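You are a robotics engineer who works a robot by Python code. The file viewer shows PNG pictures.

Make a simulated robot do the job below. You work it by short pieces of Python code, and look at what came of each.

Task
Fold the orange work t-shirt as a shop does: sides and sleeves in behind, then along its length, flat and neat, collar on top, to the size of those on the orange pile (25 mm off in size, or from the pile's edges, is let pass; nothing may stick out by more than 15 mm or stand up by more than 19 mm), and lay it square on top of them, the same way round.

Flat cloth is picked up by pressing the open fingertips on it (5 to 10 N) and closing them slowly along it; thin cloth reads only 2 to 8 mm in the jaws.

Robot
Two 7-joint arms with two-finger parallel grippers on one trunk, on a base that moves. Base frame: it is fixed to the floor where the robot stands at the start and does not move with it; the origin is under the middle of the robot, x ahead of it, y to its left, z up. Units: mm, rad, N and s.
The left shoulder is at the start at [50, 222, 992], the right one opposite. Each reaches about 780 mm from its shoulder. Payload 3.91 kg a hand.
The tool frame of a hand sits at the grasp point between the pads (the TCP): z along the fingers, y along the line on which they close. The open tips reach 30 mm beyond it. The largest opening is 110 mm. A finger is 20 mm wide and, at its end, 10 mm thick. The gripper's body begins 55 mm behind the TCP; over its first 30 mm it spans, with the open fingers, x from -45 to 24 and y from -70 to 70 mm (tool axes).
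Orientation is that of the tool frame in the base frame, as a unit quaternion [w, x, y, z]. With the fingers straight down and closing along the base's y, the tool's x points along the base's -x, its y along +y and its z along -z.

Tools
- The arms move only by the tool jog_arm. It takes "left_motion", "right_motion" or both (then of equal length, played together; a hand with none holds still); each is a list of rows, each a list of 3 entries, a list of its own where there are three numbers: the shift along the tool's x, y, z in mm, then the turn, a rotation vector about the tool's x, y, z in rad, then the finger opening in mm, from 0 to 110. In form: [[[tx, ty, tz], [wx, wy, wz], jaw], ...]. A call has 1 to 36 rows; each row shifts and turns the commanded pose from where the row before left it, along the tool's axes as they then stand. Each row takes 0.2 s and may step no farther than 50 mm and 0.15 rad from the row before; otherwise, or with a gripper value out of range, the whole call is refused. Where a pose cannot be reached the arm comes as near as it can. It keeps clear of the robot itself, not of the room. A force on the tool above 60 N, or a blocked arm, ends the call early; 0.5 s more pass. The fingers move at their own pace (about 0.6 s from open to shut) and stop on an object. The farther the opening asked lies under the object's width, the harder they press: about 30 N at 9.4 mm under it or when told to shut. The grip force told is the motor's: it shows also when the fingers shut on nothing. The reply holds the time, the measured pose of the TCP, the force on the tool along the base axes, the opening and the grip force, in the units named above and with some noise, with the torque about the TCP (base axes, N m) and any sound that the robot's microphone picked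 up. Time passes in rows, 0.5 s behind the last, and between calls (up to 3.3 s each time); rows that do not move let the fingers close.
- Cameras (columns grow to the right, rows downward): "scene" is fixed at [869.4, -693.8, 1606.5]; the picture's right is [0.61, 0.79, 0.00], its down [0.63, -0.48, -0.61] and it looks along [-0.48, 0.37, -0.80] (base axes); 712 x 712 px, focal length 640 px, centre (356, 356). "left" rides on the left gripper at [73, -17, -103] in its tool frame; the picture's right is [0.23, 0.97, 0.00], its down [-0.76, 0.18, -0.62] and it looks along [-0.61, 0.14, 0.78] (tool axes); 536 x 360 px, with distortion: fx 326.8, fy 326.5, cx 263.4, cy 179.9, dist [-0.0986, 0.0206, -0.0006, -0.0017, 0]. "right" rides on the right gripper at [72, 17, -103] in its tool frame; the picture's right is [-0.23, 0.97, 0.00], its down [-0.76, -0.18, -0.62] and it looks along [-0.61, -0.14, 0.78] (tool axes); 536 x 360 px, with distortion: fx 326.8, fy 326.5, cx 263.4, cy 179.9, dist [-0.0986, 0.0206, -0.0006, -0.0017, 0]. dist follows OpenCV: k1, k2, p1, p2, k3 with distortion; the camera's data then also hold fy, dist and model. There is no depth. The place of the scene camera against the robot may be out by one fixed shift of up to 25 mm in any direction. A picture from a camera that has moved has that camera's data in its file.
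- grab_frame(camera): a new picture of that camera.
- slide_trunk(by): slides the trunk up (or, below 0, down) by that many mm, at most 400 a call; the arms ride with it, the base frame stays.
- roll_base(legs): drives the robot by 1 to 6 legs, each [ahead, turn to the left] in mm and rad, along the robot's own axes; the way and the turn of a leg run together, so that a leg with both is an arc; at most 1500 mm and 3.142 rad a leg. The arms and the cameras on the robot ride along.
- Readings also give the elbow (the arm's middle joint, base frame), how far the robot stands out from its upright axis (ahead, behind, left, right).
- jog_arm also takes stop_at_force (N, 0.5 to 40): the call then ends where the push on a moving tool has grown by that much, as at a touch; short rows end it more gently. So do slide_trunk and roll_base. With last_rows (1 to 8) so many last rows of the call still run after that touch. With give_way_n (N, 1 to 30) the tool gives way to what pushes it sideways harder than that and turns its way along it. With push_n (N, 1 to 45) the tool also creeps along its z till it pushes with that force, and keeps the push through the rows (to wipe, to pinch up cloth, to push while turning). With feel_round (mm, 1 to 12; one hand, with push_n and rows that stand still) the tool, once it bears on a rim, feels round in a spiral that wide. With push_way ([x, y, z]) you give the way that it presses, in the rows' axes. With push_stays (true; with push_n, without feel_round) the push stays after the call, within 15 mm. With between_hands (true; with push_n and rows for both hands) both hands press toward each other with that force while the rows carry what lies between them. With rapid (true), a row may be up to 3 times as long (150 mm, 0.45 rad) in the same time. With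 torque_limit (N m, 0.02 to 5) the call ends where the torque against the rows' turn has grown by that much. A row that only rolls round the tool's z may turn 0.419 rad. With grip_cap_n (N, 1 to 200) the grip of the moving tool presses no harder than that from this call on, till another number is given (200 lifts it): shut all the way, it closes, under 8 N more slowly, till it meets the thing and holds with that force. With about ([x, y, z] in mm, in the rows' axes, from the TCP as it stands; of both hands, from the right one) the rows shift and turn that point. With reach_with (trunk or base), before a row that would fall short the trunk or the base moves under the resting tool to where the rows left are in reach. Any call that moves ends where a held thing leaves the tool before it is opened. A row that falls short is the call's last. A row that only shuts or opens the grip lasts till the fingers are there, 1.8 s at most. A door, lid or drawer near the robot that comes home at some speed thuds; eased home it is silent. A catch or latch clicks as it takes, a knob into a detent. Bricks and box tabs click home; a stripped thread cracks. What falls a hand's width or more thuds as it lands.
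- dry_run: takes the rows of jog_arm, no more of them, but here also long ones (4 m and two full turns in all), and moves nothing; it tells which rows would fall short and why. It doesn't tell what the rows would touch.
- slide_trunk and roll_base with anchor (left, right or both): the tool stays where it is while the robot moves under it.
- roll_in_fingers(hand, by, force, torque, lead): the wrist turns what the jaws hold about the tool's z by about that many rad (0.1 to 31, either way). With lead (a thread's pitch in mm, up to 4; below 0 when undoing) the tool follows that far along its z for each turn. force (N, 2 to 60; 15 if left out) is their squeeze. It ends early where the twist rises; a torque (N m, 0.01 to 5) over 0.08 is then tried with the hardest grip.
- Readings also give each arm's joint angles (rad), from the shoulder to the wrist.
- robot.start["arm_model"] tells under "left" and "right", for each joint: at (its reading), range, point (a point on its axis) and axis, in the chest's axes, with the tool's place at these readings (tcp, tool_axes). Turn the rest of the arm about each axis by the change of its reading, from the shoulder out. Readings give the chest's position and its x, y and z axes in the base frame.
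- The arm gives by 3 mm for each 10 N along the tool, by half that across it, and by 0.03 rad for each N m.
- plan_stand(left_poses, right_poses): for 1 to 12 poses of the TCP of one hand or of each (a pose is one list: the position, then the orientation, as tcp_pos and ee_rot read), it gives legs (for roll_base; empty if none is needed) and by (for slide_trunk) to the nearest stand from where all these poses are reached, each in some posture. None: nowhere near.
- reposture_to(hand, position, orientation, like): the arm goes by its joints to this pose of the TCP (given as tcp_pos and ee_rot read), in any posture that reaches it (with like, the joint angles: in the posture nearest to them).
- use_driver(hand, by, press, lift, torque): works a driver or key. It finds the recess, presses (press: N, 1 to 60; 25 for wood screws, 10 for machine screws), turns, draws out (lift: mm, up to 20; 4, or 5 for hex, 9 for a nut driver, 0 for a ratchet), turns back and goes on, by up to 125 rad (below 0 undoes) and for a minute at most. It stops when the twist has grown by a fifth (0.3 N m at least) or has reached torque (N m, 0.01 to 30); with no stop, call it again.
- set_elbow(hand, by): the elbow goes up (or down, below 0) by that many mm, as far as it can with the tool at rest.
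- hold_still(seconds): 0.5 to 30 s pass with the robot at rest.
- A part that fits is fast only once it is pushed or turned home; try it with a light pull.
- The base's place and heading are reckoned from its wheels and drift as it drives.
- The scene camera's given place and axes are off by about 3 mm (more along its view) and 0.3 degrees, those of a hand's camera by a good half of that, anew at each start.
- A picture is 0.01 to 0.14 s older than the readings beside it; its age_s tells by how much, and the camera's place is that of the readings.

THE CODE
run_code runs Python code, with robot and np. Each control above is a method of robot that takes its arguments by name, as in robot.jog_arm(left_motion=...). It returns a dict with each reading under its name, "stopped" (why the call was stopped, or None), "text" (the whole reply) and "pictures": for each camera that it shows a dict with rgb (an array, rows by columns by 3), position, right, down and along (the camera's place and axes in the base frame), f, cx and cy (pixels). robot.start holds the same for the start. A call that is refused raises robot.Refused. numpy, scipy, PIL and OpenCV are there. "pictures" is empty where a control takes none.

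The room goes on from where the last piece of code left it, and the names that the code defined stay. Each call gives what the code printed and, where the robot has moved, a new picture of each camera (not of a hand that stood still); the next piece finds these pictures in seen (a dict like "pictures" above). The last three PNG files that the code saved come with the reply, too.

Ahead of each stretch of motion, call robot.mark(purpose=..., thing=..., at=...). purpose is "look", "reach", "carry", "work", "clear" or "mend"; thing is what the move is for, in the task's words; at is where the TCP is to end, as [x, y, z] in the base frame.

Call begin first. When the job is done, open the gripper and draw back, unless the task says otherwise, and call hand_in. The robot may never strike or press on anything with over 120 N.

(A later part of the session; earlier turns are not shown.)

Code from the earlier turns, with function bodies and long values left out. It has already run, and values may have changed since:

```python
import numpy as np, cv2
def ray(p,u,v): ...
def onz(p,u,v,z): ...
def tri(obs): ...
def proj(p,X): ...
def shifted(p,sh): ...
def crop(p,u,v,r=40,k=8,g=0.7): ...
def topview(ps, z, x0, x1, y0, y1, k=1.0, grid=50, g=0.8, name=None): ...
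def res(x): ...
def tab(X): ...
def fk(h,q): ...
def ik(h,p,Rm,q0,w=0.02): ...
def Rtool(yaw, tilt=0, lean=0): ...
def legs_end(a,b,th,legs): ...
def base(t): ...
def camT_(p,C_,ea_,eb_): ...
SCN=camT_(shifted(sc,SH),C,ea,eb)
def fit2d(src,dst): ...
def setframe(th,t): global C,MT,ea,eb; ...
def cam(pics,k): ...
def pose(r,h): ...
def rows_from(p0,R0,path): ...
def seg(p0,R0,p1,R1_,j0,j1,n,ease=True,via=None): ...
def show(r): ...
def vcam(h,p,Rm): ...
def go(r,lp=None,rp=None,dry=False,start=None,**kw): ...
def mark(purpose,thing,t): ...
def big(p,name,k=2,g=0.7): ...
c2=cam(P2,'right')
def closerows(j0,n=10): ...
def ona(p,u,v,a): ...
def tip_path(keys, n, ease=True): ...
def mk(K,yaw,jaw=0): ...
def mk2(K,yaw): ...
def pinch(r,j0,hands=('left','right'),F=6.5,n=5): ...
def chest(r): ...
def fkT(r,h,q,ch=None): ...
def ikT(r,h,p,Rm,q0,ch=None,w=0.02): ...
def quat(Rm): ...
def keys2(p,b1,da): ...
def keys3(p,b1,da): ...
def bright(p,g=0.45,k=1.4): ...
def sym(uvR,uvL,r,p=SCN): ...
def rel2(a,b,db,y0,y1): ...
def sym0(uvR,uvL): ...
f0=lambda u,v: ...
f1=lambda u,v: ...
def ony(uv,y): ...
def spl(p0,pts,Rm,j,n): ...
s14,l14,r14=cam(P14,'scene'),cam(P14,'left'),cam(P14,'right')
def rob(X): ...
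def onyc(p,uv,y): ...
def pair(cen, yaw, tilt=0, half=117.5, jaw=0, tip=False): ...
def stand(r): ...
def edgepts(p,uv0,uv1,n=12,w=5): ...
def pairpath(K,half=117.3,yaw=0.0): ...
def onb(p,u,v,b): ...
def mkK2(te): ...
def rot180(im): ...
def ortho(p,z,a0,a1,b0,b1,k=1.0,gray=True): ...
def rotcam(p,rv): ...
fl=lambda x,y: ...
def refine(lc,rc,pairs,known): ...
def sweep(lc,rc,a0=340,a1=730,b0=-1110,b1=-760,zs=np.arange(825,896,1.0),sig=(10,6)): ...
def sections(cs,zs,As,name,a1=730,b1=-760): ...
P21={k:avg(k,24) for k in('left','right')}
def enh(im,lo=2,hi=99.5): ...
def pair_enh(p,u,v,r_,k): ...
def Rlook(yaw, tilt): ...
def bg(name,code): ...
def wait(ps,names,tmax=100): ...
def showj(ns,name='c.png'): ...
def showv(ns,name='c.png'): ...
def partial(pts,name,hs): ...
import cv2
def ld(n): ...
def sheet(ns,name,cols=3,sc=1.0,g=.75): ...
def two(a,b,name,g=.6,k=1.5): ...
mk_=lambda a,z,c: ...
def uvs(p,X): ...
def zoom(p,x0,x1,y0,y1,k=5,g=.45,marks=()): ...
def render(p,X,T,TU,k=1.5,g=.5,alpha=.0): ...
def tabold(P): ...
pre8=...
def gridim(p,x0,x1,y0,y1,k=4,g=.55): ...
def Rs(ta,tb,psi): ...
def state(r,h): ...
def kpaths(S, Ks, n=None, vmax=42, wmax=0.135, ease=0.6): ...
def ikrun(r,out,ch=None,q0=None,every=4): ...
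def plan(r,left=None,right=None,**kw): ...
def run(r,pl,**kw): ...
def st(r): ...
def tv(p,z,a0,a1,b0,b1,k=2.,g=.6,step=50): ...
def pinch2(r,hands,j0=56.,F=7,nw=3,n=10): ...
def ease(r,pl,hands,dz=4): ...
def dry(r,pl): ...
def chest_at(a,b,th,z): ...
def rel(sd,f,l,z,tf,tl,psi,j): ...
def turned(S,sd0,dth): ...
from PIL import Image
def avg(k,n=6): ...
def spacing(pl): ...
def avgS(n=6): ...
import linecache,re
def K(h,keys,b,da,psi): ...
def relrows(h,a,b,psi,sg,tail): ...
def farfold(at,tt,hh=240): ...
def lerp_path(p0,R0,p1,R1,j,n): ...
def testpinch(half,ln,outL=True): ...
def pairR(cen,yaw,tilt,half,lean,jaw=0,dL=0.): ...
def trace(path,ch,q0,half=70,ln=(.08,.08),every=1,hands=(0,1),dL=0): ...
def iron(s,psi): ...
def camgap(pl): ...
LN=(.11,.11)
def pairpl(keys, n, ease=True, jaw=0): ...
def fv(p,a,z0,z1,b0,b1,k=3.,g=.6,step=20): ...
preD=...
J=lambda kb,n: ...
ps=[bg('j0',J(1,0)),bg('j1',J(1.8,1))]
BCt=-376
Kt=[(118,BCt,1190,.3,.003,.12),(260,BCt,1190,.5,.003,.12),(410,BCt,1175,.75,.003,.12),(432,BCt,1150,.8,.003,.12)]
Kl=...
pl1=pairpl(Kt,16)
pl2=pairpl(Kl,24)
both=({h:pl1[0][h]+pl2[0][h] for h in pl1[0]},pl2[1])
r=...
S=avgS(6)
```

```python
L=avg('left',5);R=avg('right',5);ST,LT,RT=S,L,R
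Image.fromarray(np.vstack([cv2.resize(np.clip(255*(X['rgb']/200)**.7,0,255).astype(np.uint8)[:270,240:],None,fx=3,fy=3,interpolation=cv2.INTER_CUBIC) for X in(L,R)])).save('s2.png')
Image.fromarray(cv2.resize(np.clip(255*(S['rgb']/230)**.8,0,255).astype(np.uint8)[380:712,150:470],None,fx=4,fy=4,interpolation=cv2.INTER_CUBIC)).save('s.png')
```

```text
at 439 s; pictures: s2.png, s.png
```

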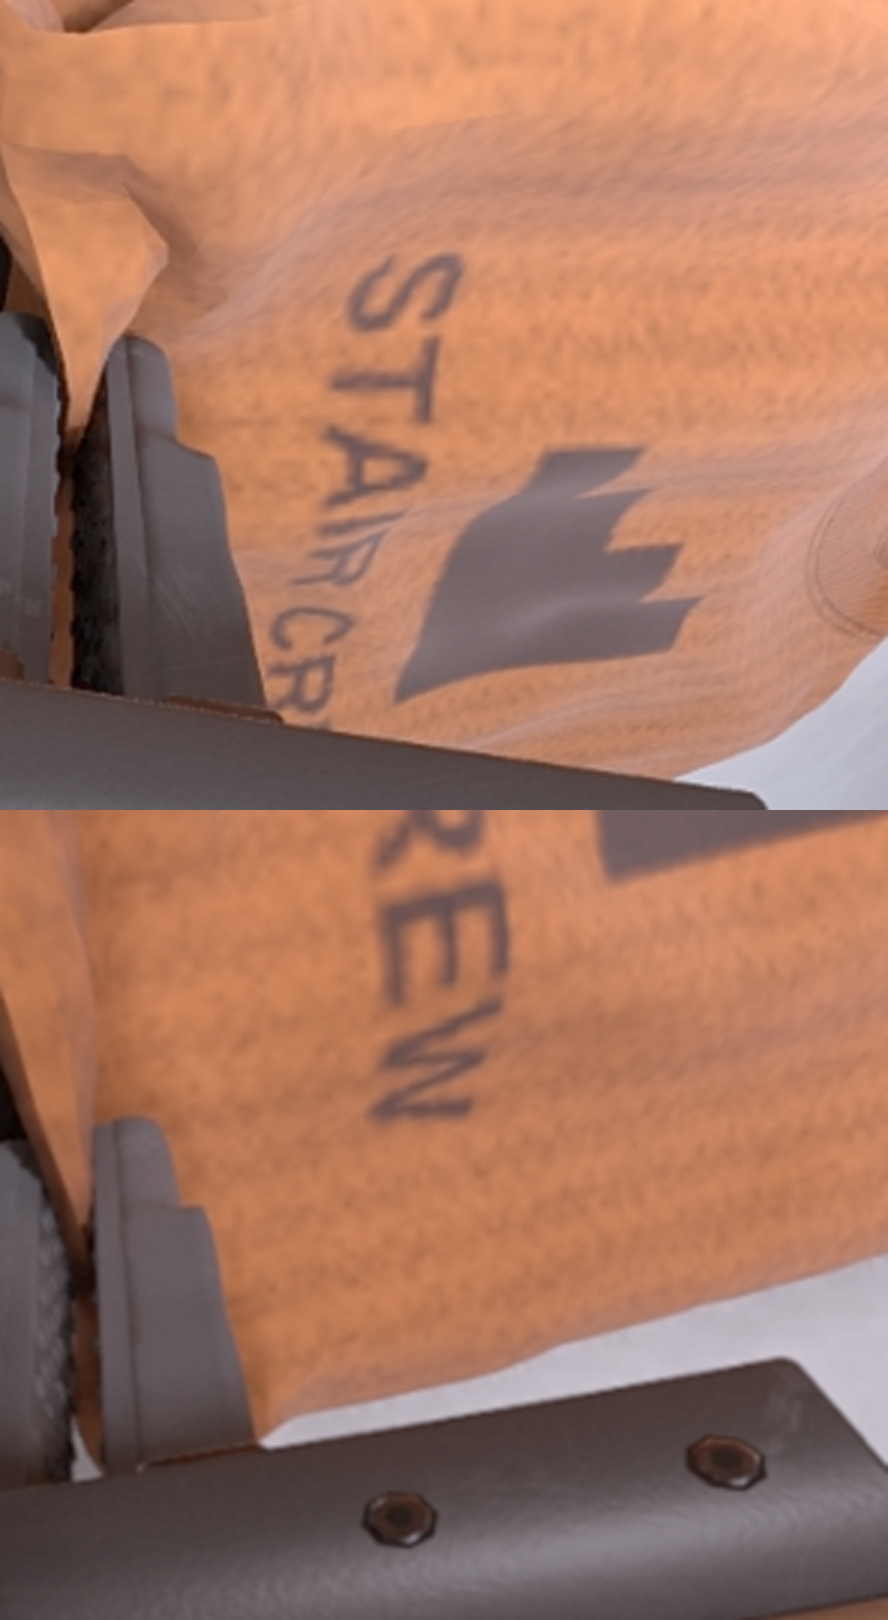

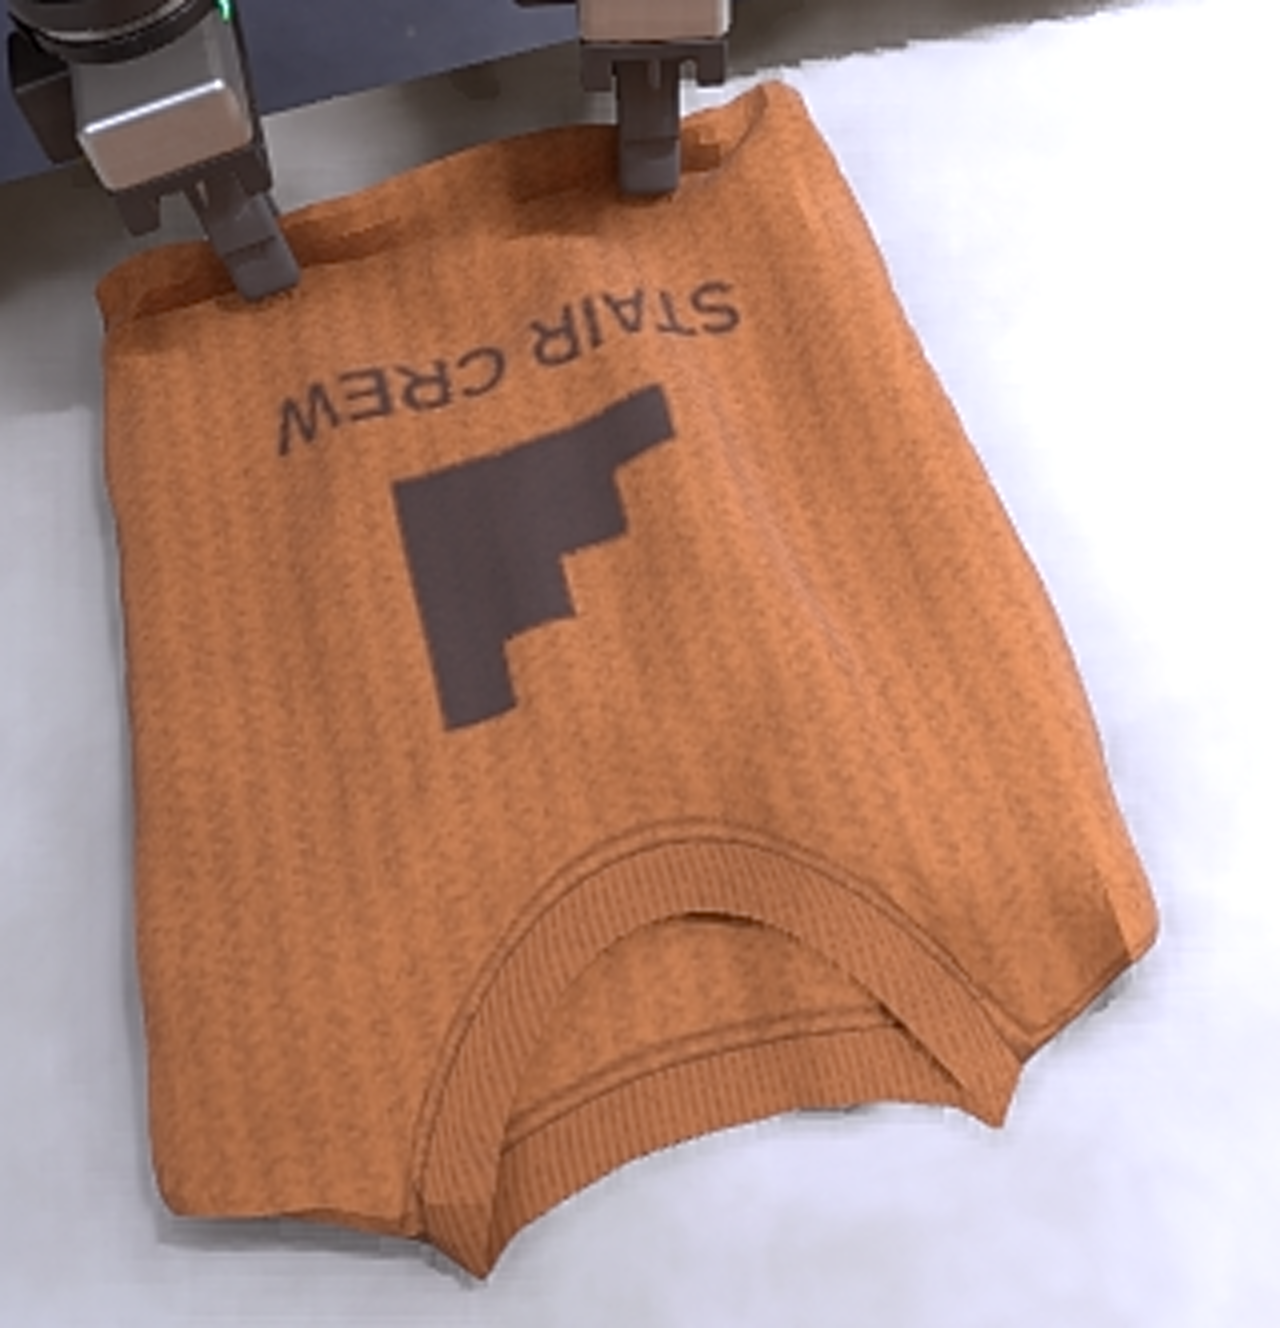

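```python
sU=lambda u,v:(150+(u+.5)/4-.5,380+(v+.5)/4-.5);lU=lambda u,v:(240+(u+.5)/3-.5,(v+.5)/3-.5);rU=lambda u,v:(240+(u+.5)/3-.5,(v-810+.5)/3-.5)
M=[('logo BL',(661,383),(547,448),None),('logo L top',(677,434),(642,448),None),('step2',(629,530),(654,489),None),('step3',(577,614),(684,543),None),('step4L',(517,706),(702,597),None),('top R',(447,732),(672,650),None),('logo BR',(392,483),(396,698),(608,884)),
('S',(738,305),(410,258),None),('collar',(690,820),(806,560),None),('W top',(277,455),None,(472,1113)),('W bot',(285,402),None,(370,1113)),('E bot',(345,375),None,(388,1003))]
for n,s_,l_,r_ in M:
    for c_,f_,p_ in((L,lU,l_),(R,rU,r_)):
        if p_: X,e=tri([(S,*sU(*s_)),(c_,*f_(*p_))]);print(n,np.round(X),np.round(e,1))
```

```text
logo BL [ 164. -327.  830.] [2. 2.]
logo L top [ 184. -327.  833.] [1.4 1.4]
step2 [ 207. -350.  824.] [1.2 1.2]
step3 [ 230. -373.  823.] [1.4 1.4]
step4L [ 252. -398.  822.] [0.8 0.8]
top R [ 254. -421.  823.] [1. 1.]
logo BR [ 167. -420.  818.] [1.9 1.9]
logo BR [ 169. -420.  826.] [1.3 1.3]
S [ 134. -293.  815.] [0.8 0.8]
collar [ 291. -372.  822.] [18.6 18.6]
W top [ 147. -454.  821.] [2.6 2.6]
W bot [ 128. -448.  821.] [2.3 2.3]
E bot [ 128. -428.  830.] [1.1 1.1]
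at 439 s; pictures: none, as the robot has not moved
```

```python
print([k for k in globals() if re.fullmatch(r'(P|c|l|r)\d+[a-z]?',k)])
def up(p,k=2.2,g=.6): return cv2.resize(np.clip(255*(np.asarray(p['rgb'],float)/220)**g,0,255).astype(np.uint8),None,fx=k,fy=k,interpolation=cv2.INTER_CUBIC)
Image.fromarray(np.hstack([tv(c2,834,330,760,-1110,-760,k=2.2,step=20),tv(r14,834,330,760,-1110,-760,k=2.2,step=20)])).save('s.png')
Image.fromarray(np.vstack([up(P21['left']),up(P21['right'])])).save('s2.png')
Image.fromarray(up(c2)).save('s3.png')
```

```text
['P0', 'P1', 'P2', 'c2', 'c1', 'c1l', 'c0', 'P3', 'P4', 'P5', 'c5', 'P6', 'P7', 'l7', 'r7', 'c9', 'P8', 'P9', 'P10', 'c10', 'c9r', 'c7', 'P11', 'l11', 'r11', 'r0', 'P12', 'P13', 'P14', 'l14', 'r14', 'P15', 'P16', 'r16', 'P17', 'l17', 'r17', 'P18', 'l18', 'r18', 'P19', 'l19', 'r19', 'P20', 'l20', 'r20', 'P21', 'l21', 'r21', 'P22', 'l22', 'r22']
at 439 s; pictures: s.png, s2.png, s3.png
```

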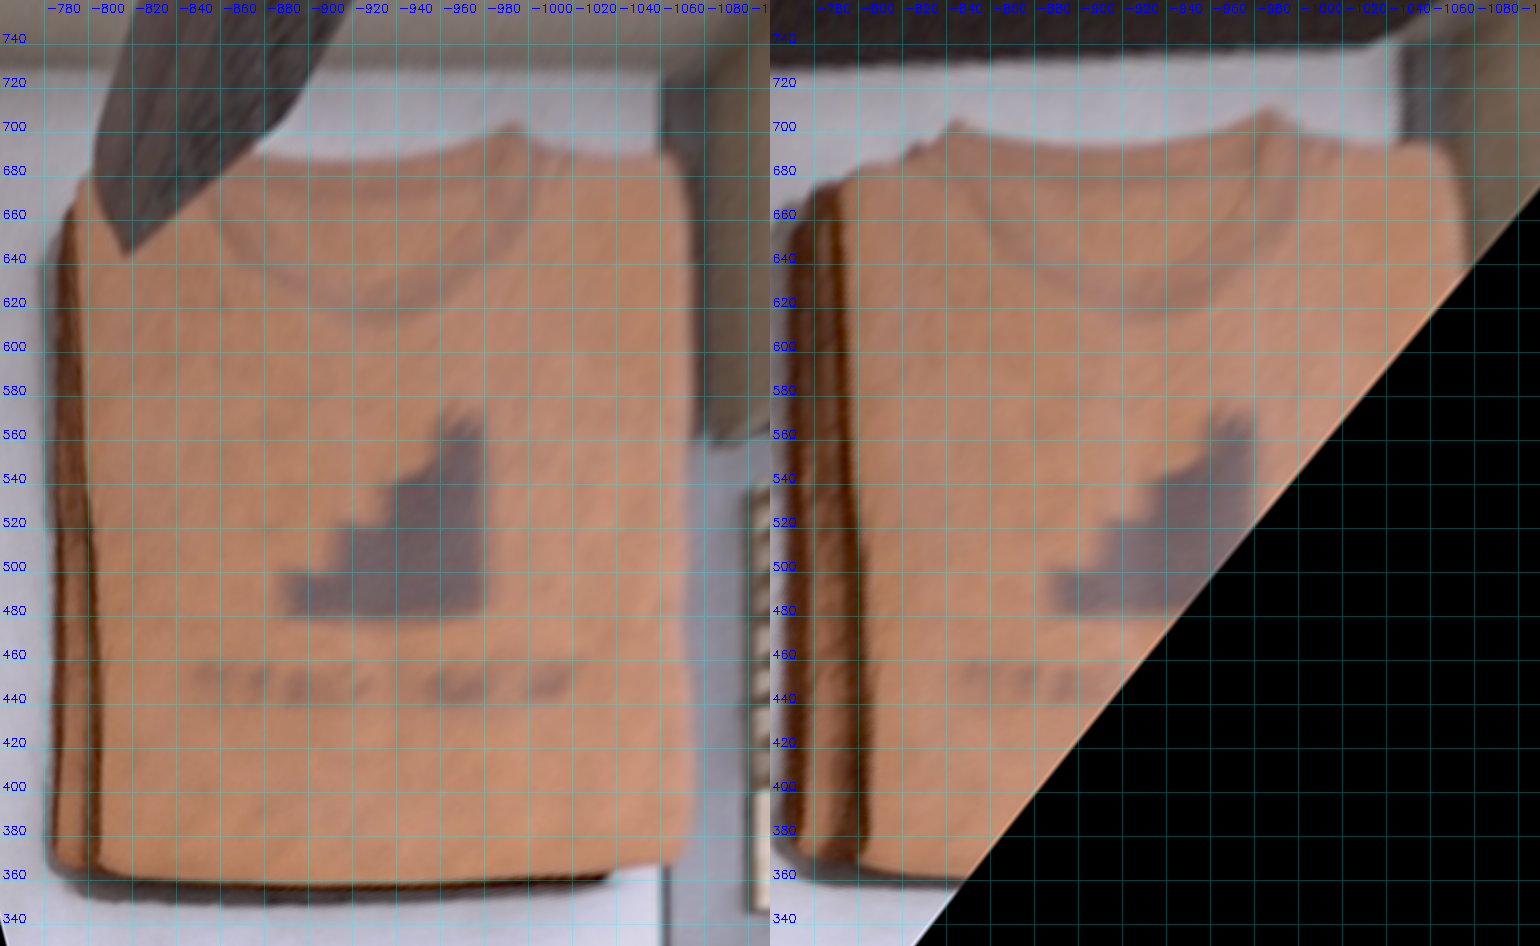

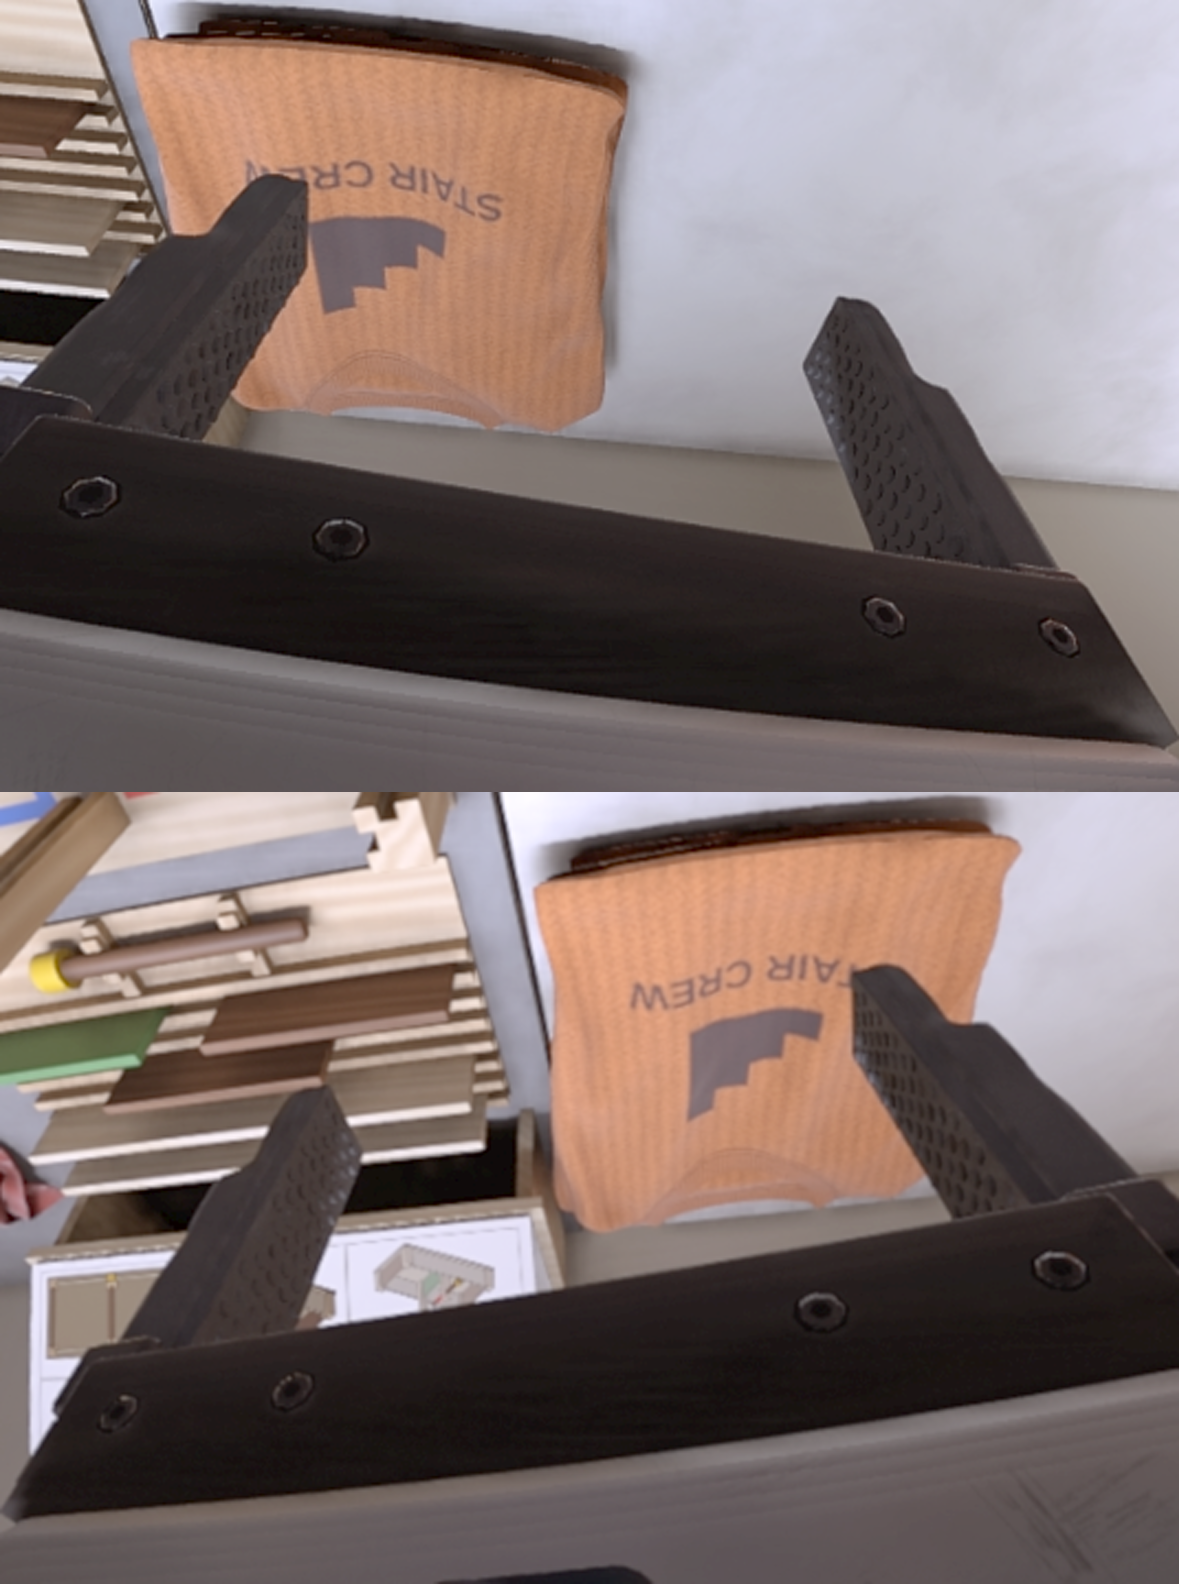

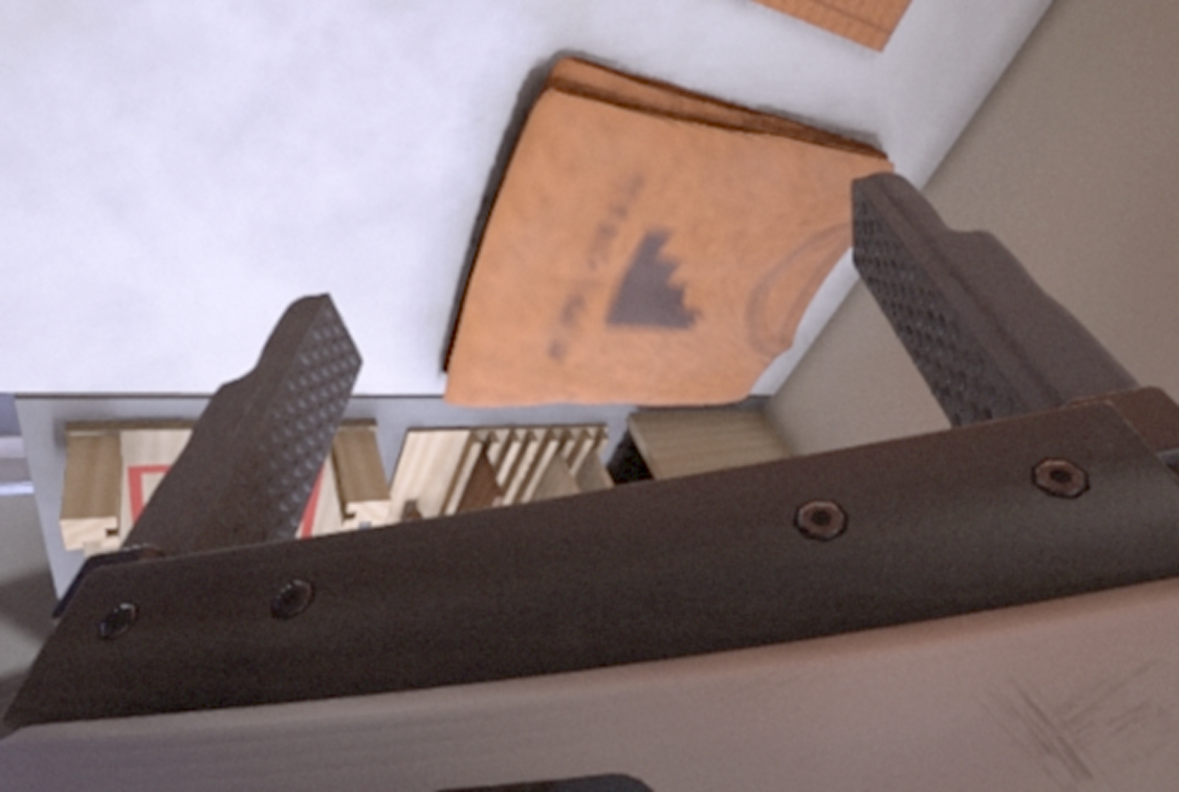

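```python
HALF=70.3
pl=pairpl([(78,BCt,819,.26,.003,.2),(100,BCt,900,.27,.003,.18),(120,BCt,1050,.29,.003,.14),(122,BCt,1192,.3,.003,.1)],20)
ikrun(r,pl[0]);d=go(r,pl[0]['left'],pl[0]['right'],dry=True)
if 'every row' in d['text']:
    mark('carry','folded orange t-shirt (to the orange pile)',(378,-1003,875))
    r=run(r,pl);st(r)
    S=avgS(4);Image.fromarray(cv2.resize(np.clip(255*(S['rgb']/200)**.6,0,255).astype(np.uint8)[200:530,60:400],None,fx=3.4,fy=3.4,interpolation=cv2.INTER_CUBIC)).save('s.png')
```

```text
left 20 rows, worst err 16.1 end q [ 2.37  0.6  -1.59  2.02 -1.07  1.52  2.89] min elbow 2.02 j5 -2.46..-1.07 j7 2.89..2.98
right 20 rows, worst err 0.0 end q [ 2.02  0.56 -1.2   2.02 -1.24  1.8  -0.02] min elbow 2.02 j5 -2.35..-1.24 j7 -0.02..0.28
left hand would fall short: row 11, 12, 13, 14, 15, 17, 20 (row 11: joint 6, 7 at its end (1 is at the shoulder); short by 12.0 mm and 0.0 rad; another posture of the arm reaches the last pose; with reach_with the robot looks for a place from which the rows are in reach)
at 439 s; pictures: scene
```

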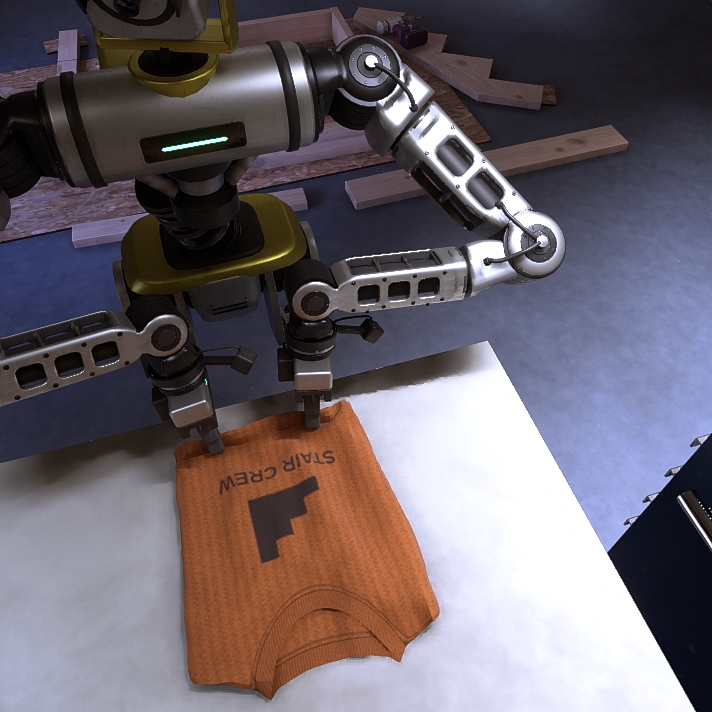

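```python
pl=pairpl([(78,BCt,819,.26,.003,.2),(135,BCt,890,.28,.003,.2),(200,BCt,1010,.32,.003,.18),(205,BCt,1110,.36,.003,.14),(175,BCt,1192,.4,.003,.1)],22)
ikrun(r,pl[0]);d=go(r,pl[0]['left'],pl[0]['right'],dry=True)
if 'every row' in d['text']:
    mark('carry','folded orange t-shirt (to the orange pile)',(378,-1003,875))
    r=run(r,pl);st(r)
    S=avgS(4);Image.fromarray(cv2.resize(np.clip(255*(S['rgb']/200)**.6,0,255).astype(np.uint8)[240:600,60:440],None,fx=3.2,fy=3.2,interpolation=cv2.INTER_CUBIC)).save('s.png')
```

```text
left 22 rows, worst err 0.0 end q [ 1.77  0.45 -0.98  1.94 -1.55  1.99  2.91] min elbow 1.94 j5 -2.45..-1.55 j7 2.77..2.98
right 22 rows, worst err 0.0 end q [ 2.03  0.57 -1.29  1.95 -1.39  1.73 -0.16] min elbow 1.95 j5 -2.35..-1.39 j7 -0.18..0.27
every row is in reach
left [ 174.71 -306.79 1192.31    0.4    -0.11    4.59    5.2 ] F [0.4, 2.8, 0.1] grip 27.2 q [ 2.04  0.55 -1.3   1.93 -1.38  1.73  2.88]
right [ 174.32 -446.4  1191.49    0.4     0.11   -1.54    5.8 ] F [1.2, 0.4, -0.8] grip 22.7 q [ 2.04  0.56 -1.3   1.94 -1.38  1.74 -0.16]
stand [-219.417 -376.133    0.003] chest z 1173.1 t 443.8 None
at 444 s; pictures: scene, right, left, s.png
```

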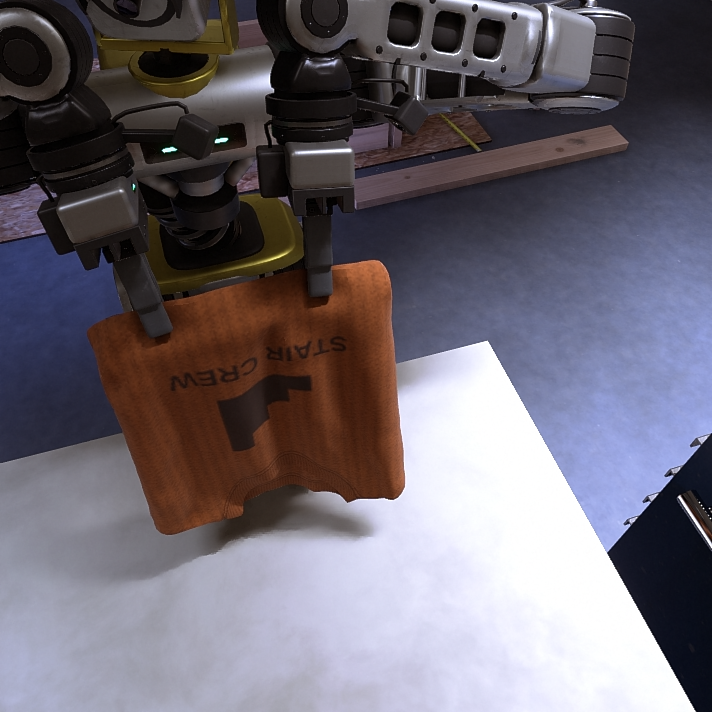

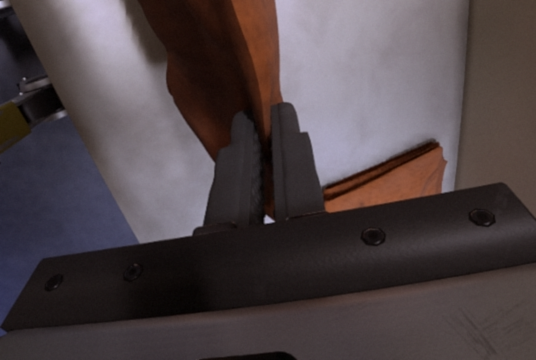

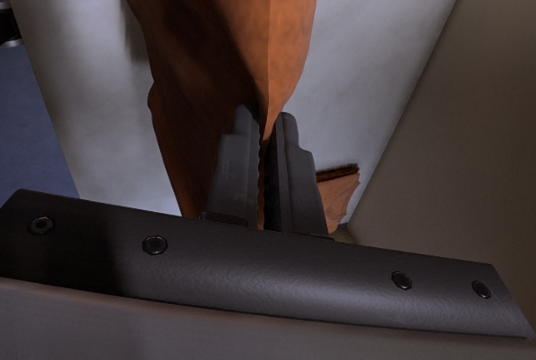

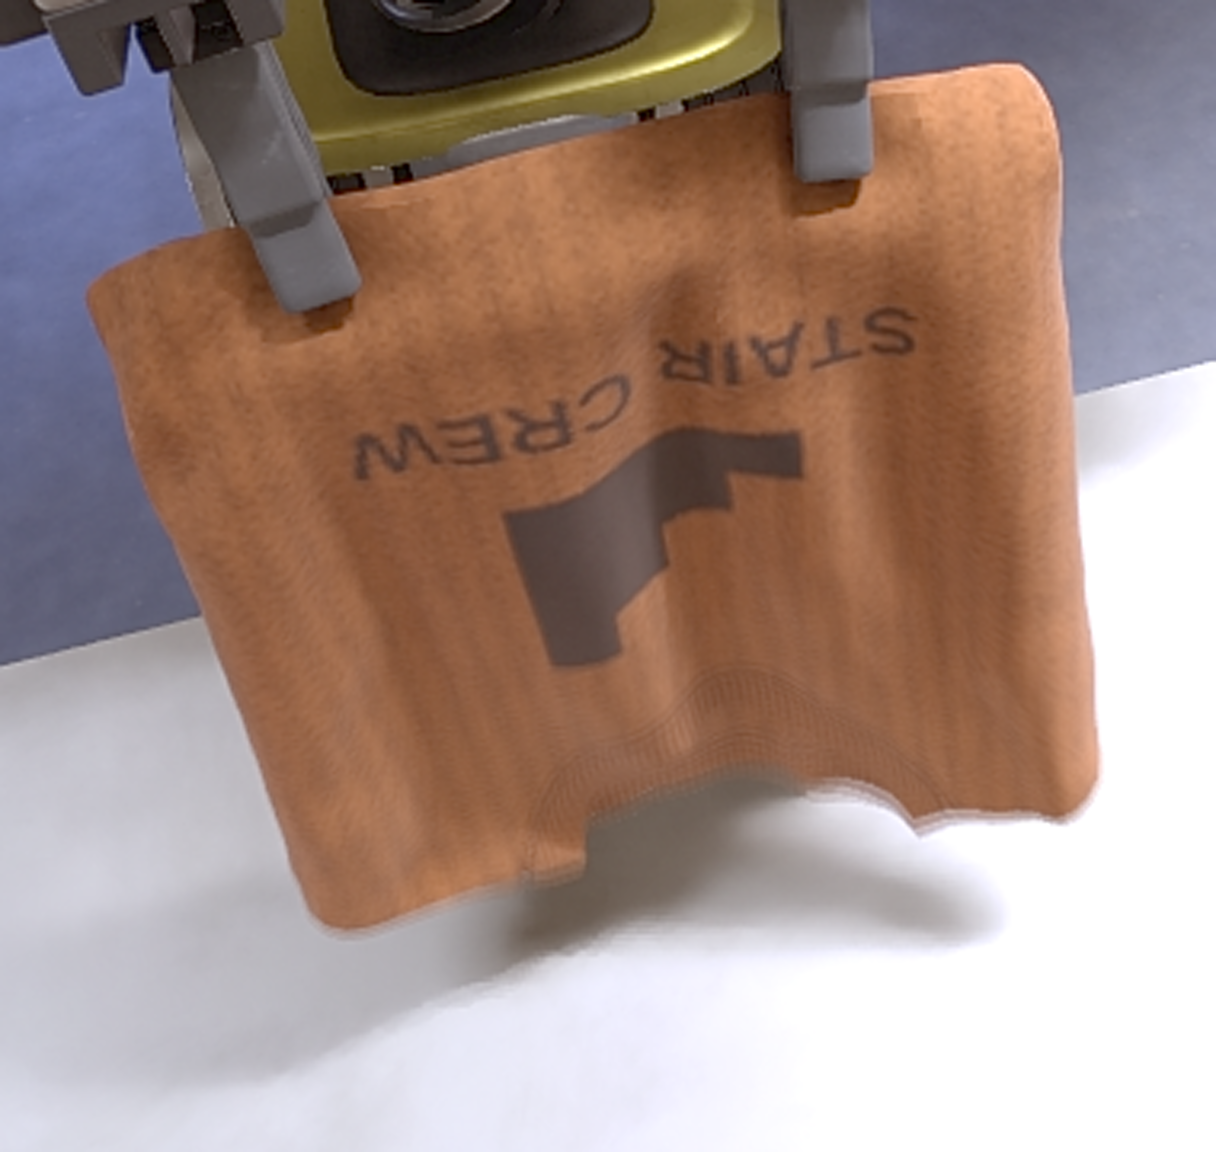

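```python
S=avgS(4);Image.fromarray(cv2.resize(np.clip(255*(S['rgb']/200)**.6,0,255).astype(np.uint8)[240:600,60:440],None,fx=3.2,fy=3.2,interpolation=cv2.INTER_CUBIC)).save('s.png')
pts=[('Rside',303,905,908),('Rcorner',345,935,903),('Rmid',440,905,895),('Rstitch',525,878,887),('Rtip',583,872,869),('n1',588,812,882),('n2',660,790,900),('n3',760,765,900),('n4',840,778,895),('n5',890,800,880),('Ltip',918,835,869),('Lstitch',950,815,887),('Lmid',1010,813,896),('Lcorner',1065,822,902),('Lside',1098,780,908)]
X=np.array([onz(SCN,60+u/3.2,240+v/3.2,z) for n,u,v,z in pts])
for (n,*_),x,d in zip(pts,X,np.r_[0,np.linalg.norm(np.diff(X[:,:2],axis=0),axis=1)]): print(n,np.round(x),round(d))
```

```text
Rside [ 205. -525.  908.] 0
Rcorner [ 218. -513.  903.] 18
Rmid [ 213. -480.  895.] 33
Rstitch [ 208. -449.  887.] 31
Rtip [ 204. -429.  869.] 21
n1 [ 187. -422.  882.] 19
n2 [ 195. -394.  900.] 29
n3 [ 196. -355.  900.] 38
n4 [ 207. -327.  895.] 30
n5 [ 215. -310.  880.] 19
Ltip [ 227. -303.  869.] 14
Lstitch [ 231. -291.  887.] 12
Lmid [ 240. -271.  896.] 23
Lcorner [ 252. -253.  902.] 21
Lside [ 243. -237.  908.] 19
at 445 s; pictures: s.png
```

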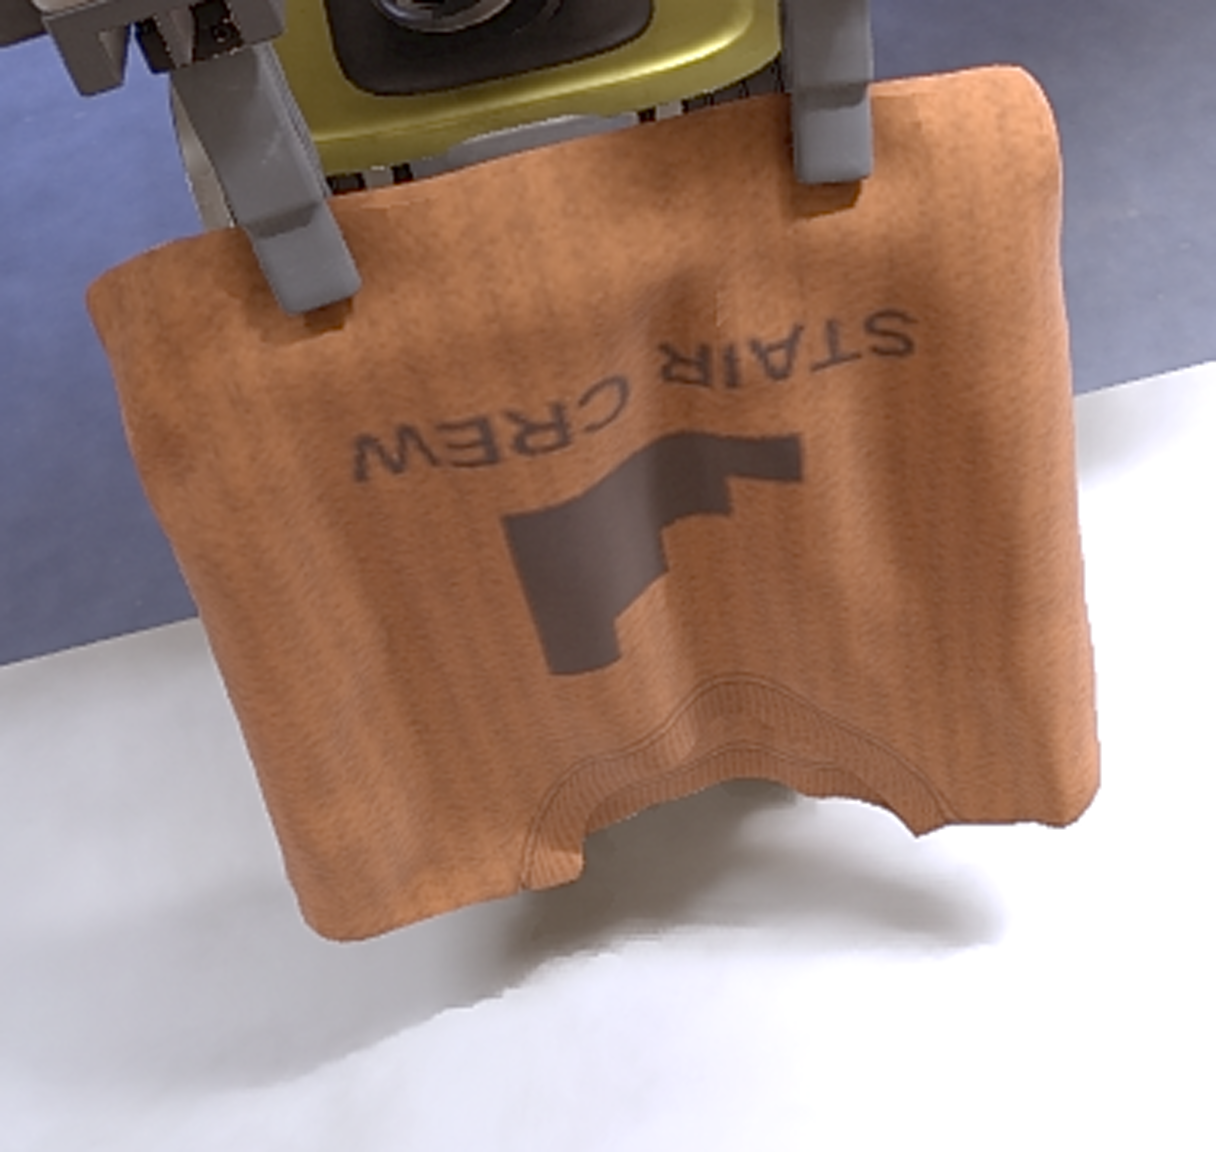

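```python
SA=S
o={'left':[],'right':[]}
for dz in(22,0,26,0,26,0,26,0,0):
    a,b=pairR((175,BCt,1192+dz),.003,.4,HALF,LN,0,.1);o['left'].append(a);o['right'].append(b)
mark('mend','folded orange t-shirt (shake the flaps straight)',(165,-446,1220))
r=go(r,o['left'],o['right']);r=robot.hold_still(seconds=1.0);st(r)
S=avgS(4);Image.fromarray(cv2.resize(np.clip(255*(S['rgb']/200)**.6,0,255).astype(np.uint8)[240:600,60:440],None,fx=3.2,fy=3.2,interpolation=cv2.INTER_CUBIC)).save('s.png')
```

```text
left [ 175.31 -305.48 1191.72    0.4    -0.11    4.59    5.2 ] F [-0.8, -0.6, -0.7] grip 26.7 q [ 2.09  0.57 -1.36  1.93 -1.36  1.68  2.87]
right [ 175.78 -446.3  1192.24    0.4     0.12   -1.54    5.8 ] F [1.0, 0.0, -1.2] grip 22.0 q [ 2.02  0.56 -1.28  1.94 -1.39  1.74 -0.16]
stand [-219.417 -376.133    0.003] chest z 1173.0 t 448.5 None
at 449 s; pictures: scene, s.png
```

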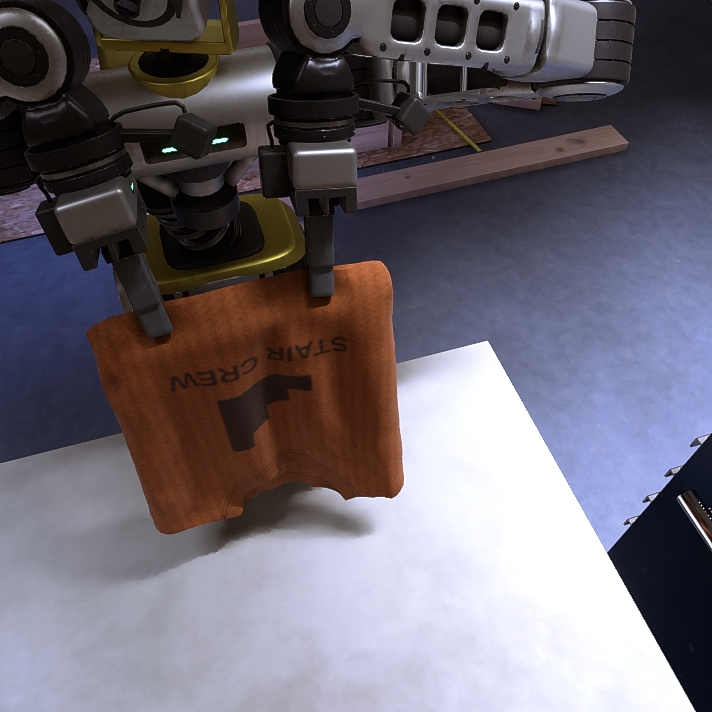

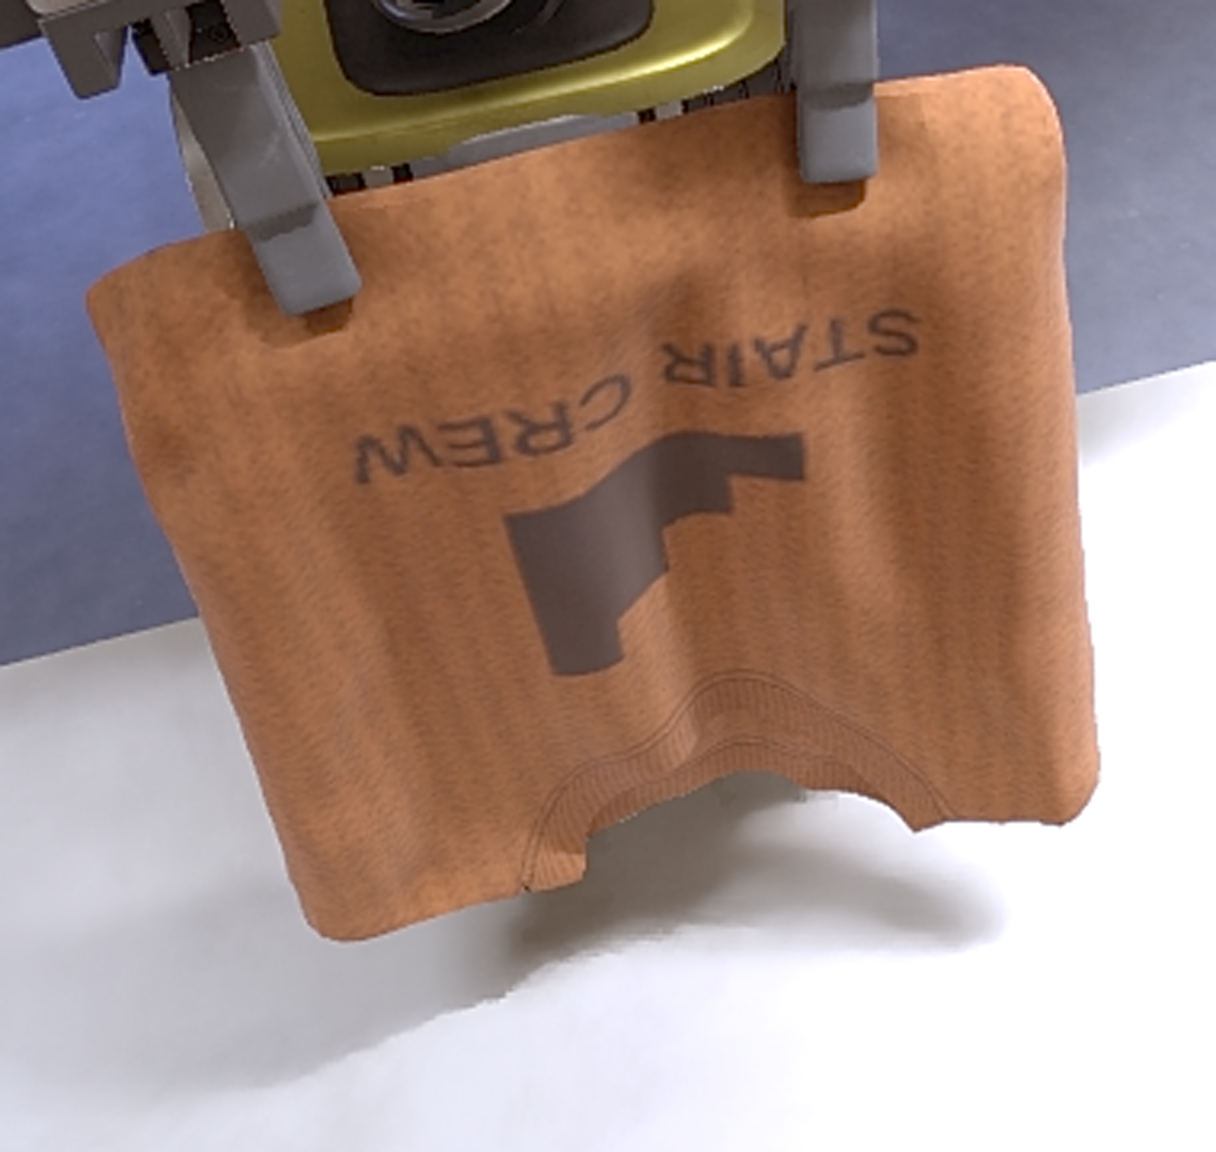

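```python
BCu=-335
Kl=[(175,BCt,1192,.4,.003,.1),(135,-350,1160,.36,.003,.14),(130,BCu,1128,.35,.003,.18),(160,BCu,1092,.35,.003,.18),(240,BCu,1010,.38,.003,.18),(335,BCu,915,.46,.003,.16),(420,BCu,832,.56,.003,.14)]
pl=pairpl(Kl,24);ikrun(r,pl[0]);d=go(r,pl[0]['left'],pl[0]['right'],dry=True)
if 'every row' in d['text']:
    mark('mend','orange t-shirt (lay it down, hem half on top, to refold it narrower)',(405,-405,858))
    r=run(r,pl);st(r)
    S=avgS(6);Image.fromarray(tv(S,815,20,460,-560,-120,k=2.5,g=.8,step=20)).save('s.png')
```

```text
left 24 rows, worst err 0.0 end q [ 1.35  0.4  -1.74  1.19 -2.11  0.83  2.45] min elbow 1.19 j5 -2.11..-1.30 j7 2.45..2.92
right 24 rows, worst err 0.0 end q [ 1.36  0.19 -1.77  1.06 -2.12  0.86 -0.46] min elbow 1.06 j5 -2.12..-1.35 j7 -0.46..0.10
every row is in reach
left [ 418.96 -265.31  831.82    0.56   -0.12    4.55    5.2 ] F [-0.1, 1.0, -1.0] grip 27.1 q [ 1.33  0.4  -1.71  1.19 -2.12  0.84  2.44]
right [ 420.92 -406.17  832.95    0.56    0.12   -1.54    5.8 ] F [-0.7, 2.8, 0.6] grip 22.4 q [ 1.36  0.19 -1.77  1.06 -2.12  0.86 -0.46]
stand [-219.417 -376.133    0.003] chest z 1173.6 t 453.8 None
at 454 s; pictures: scene, right, left, s.png
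```

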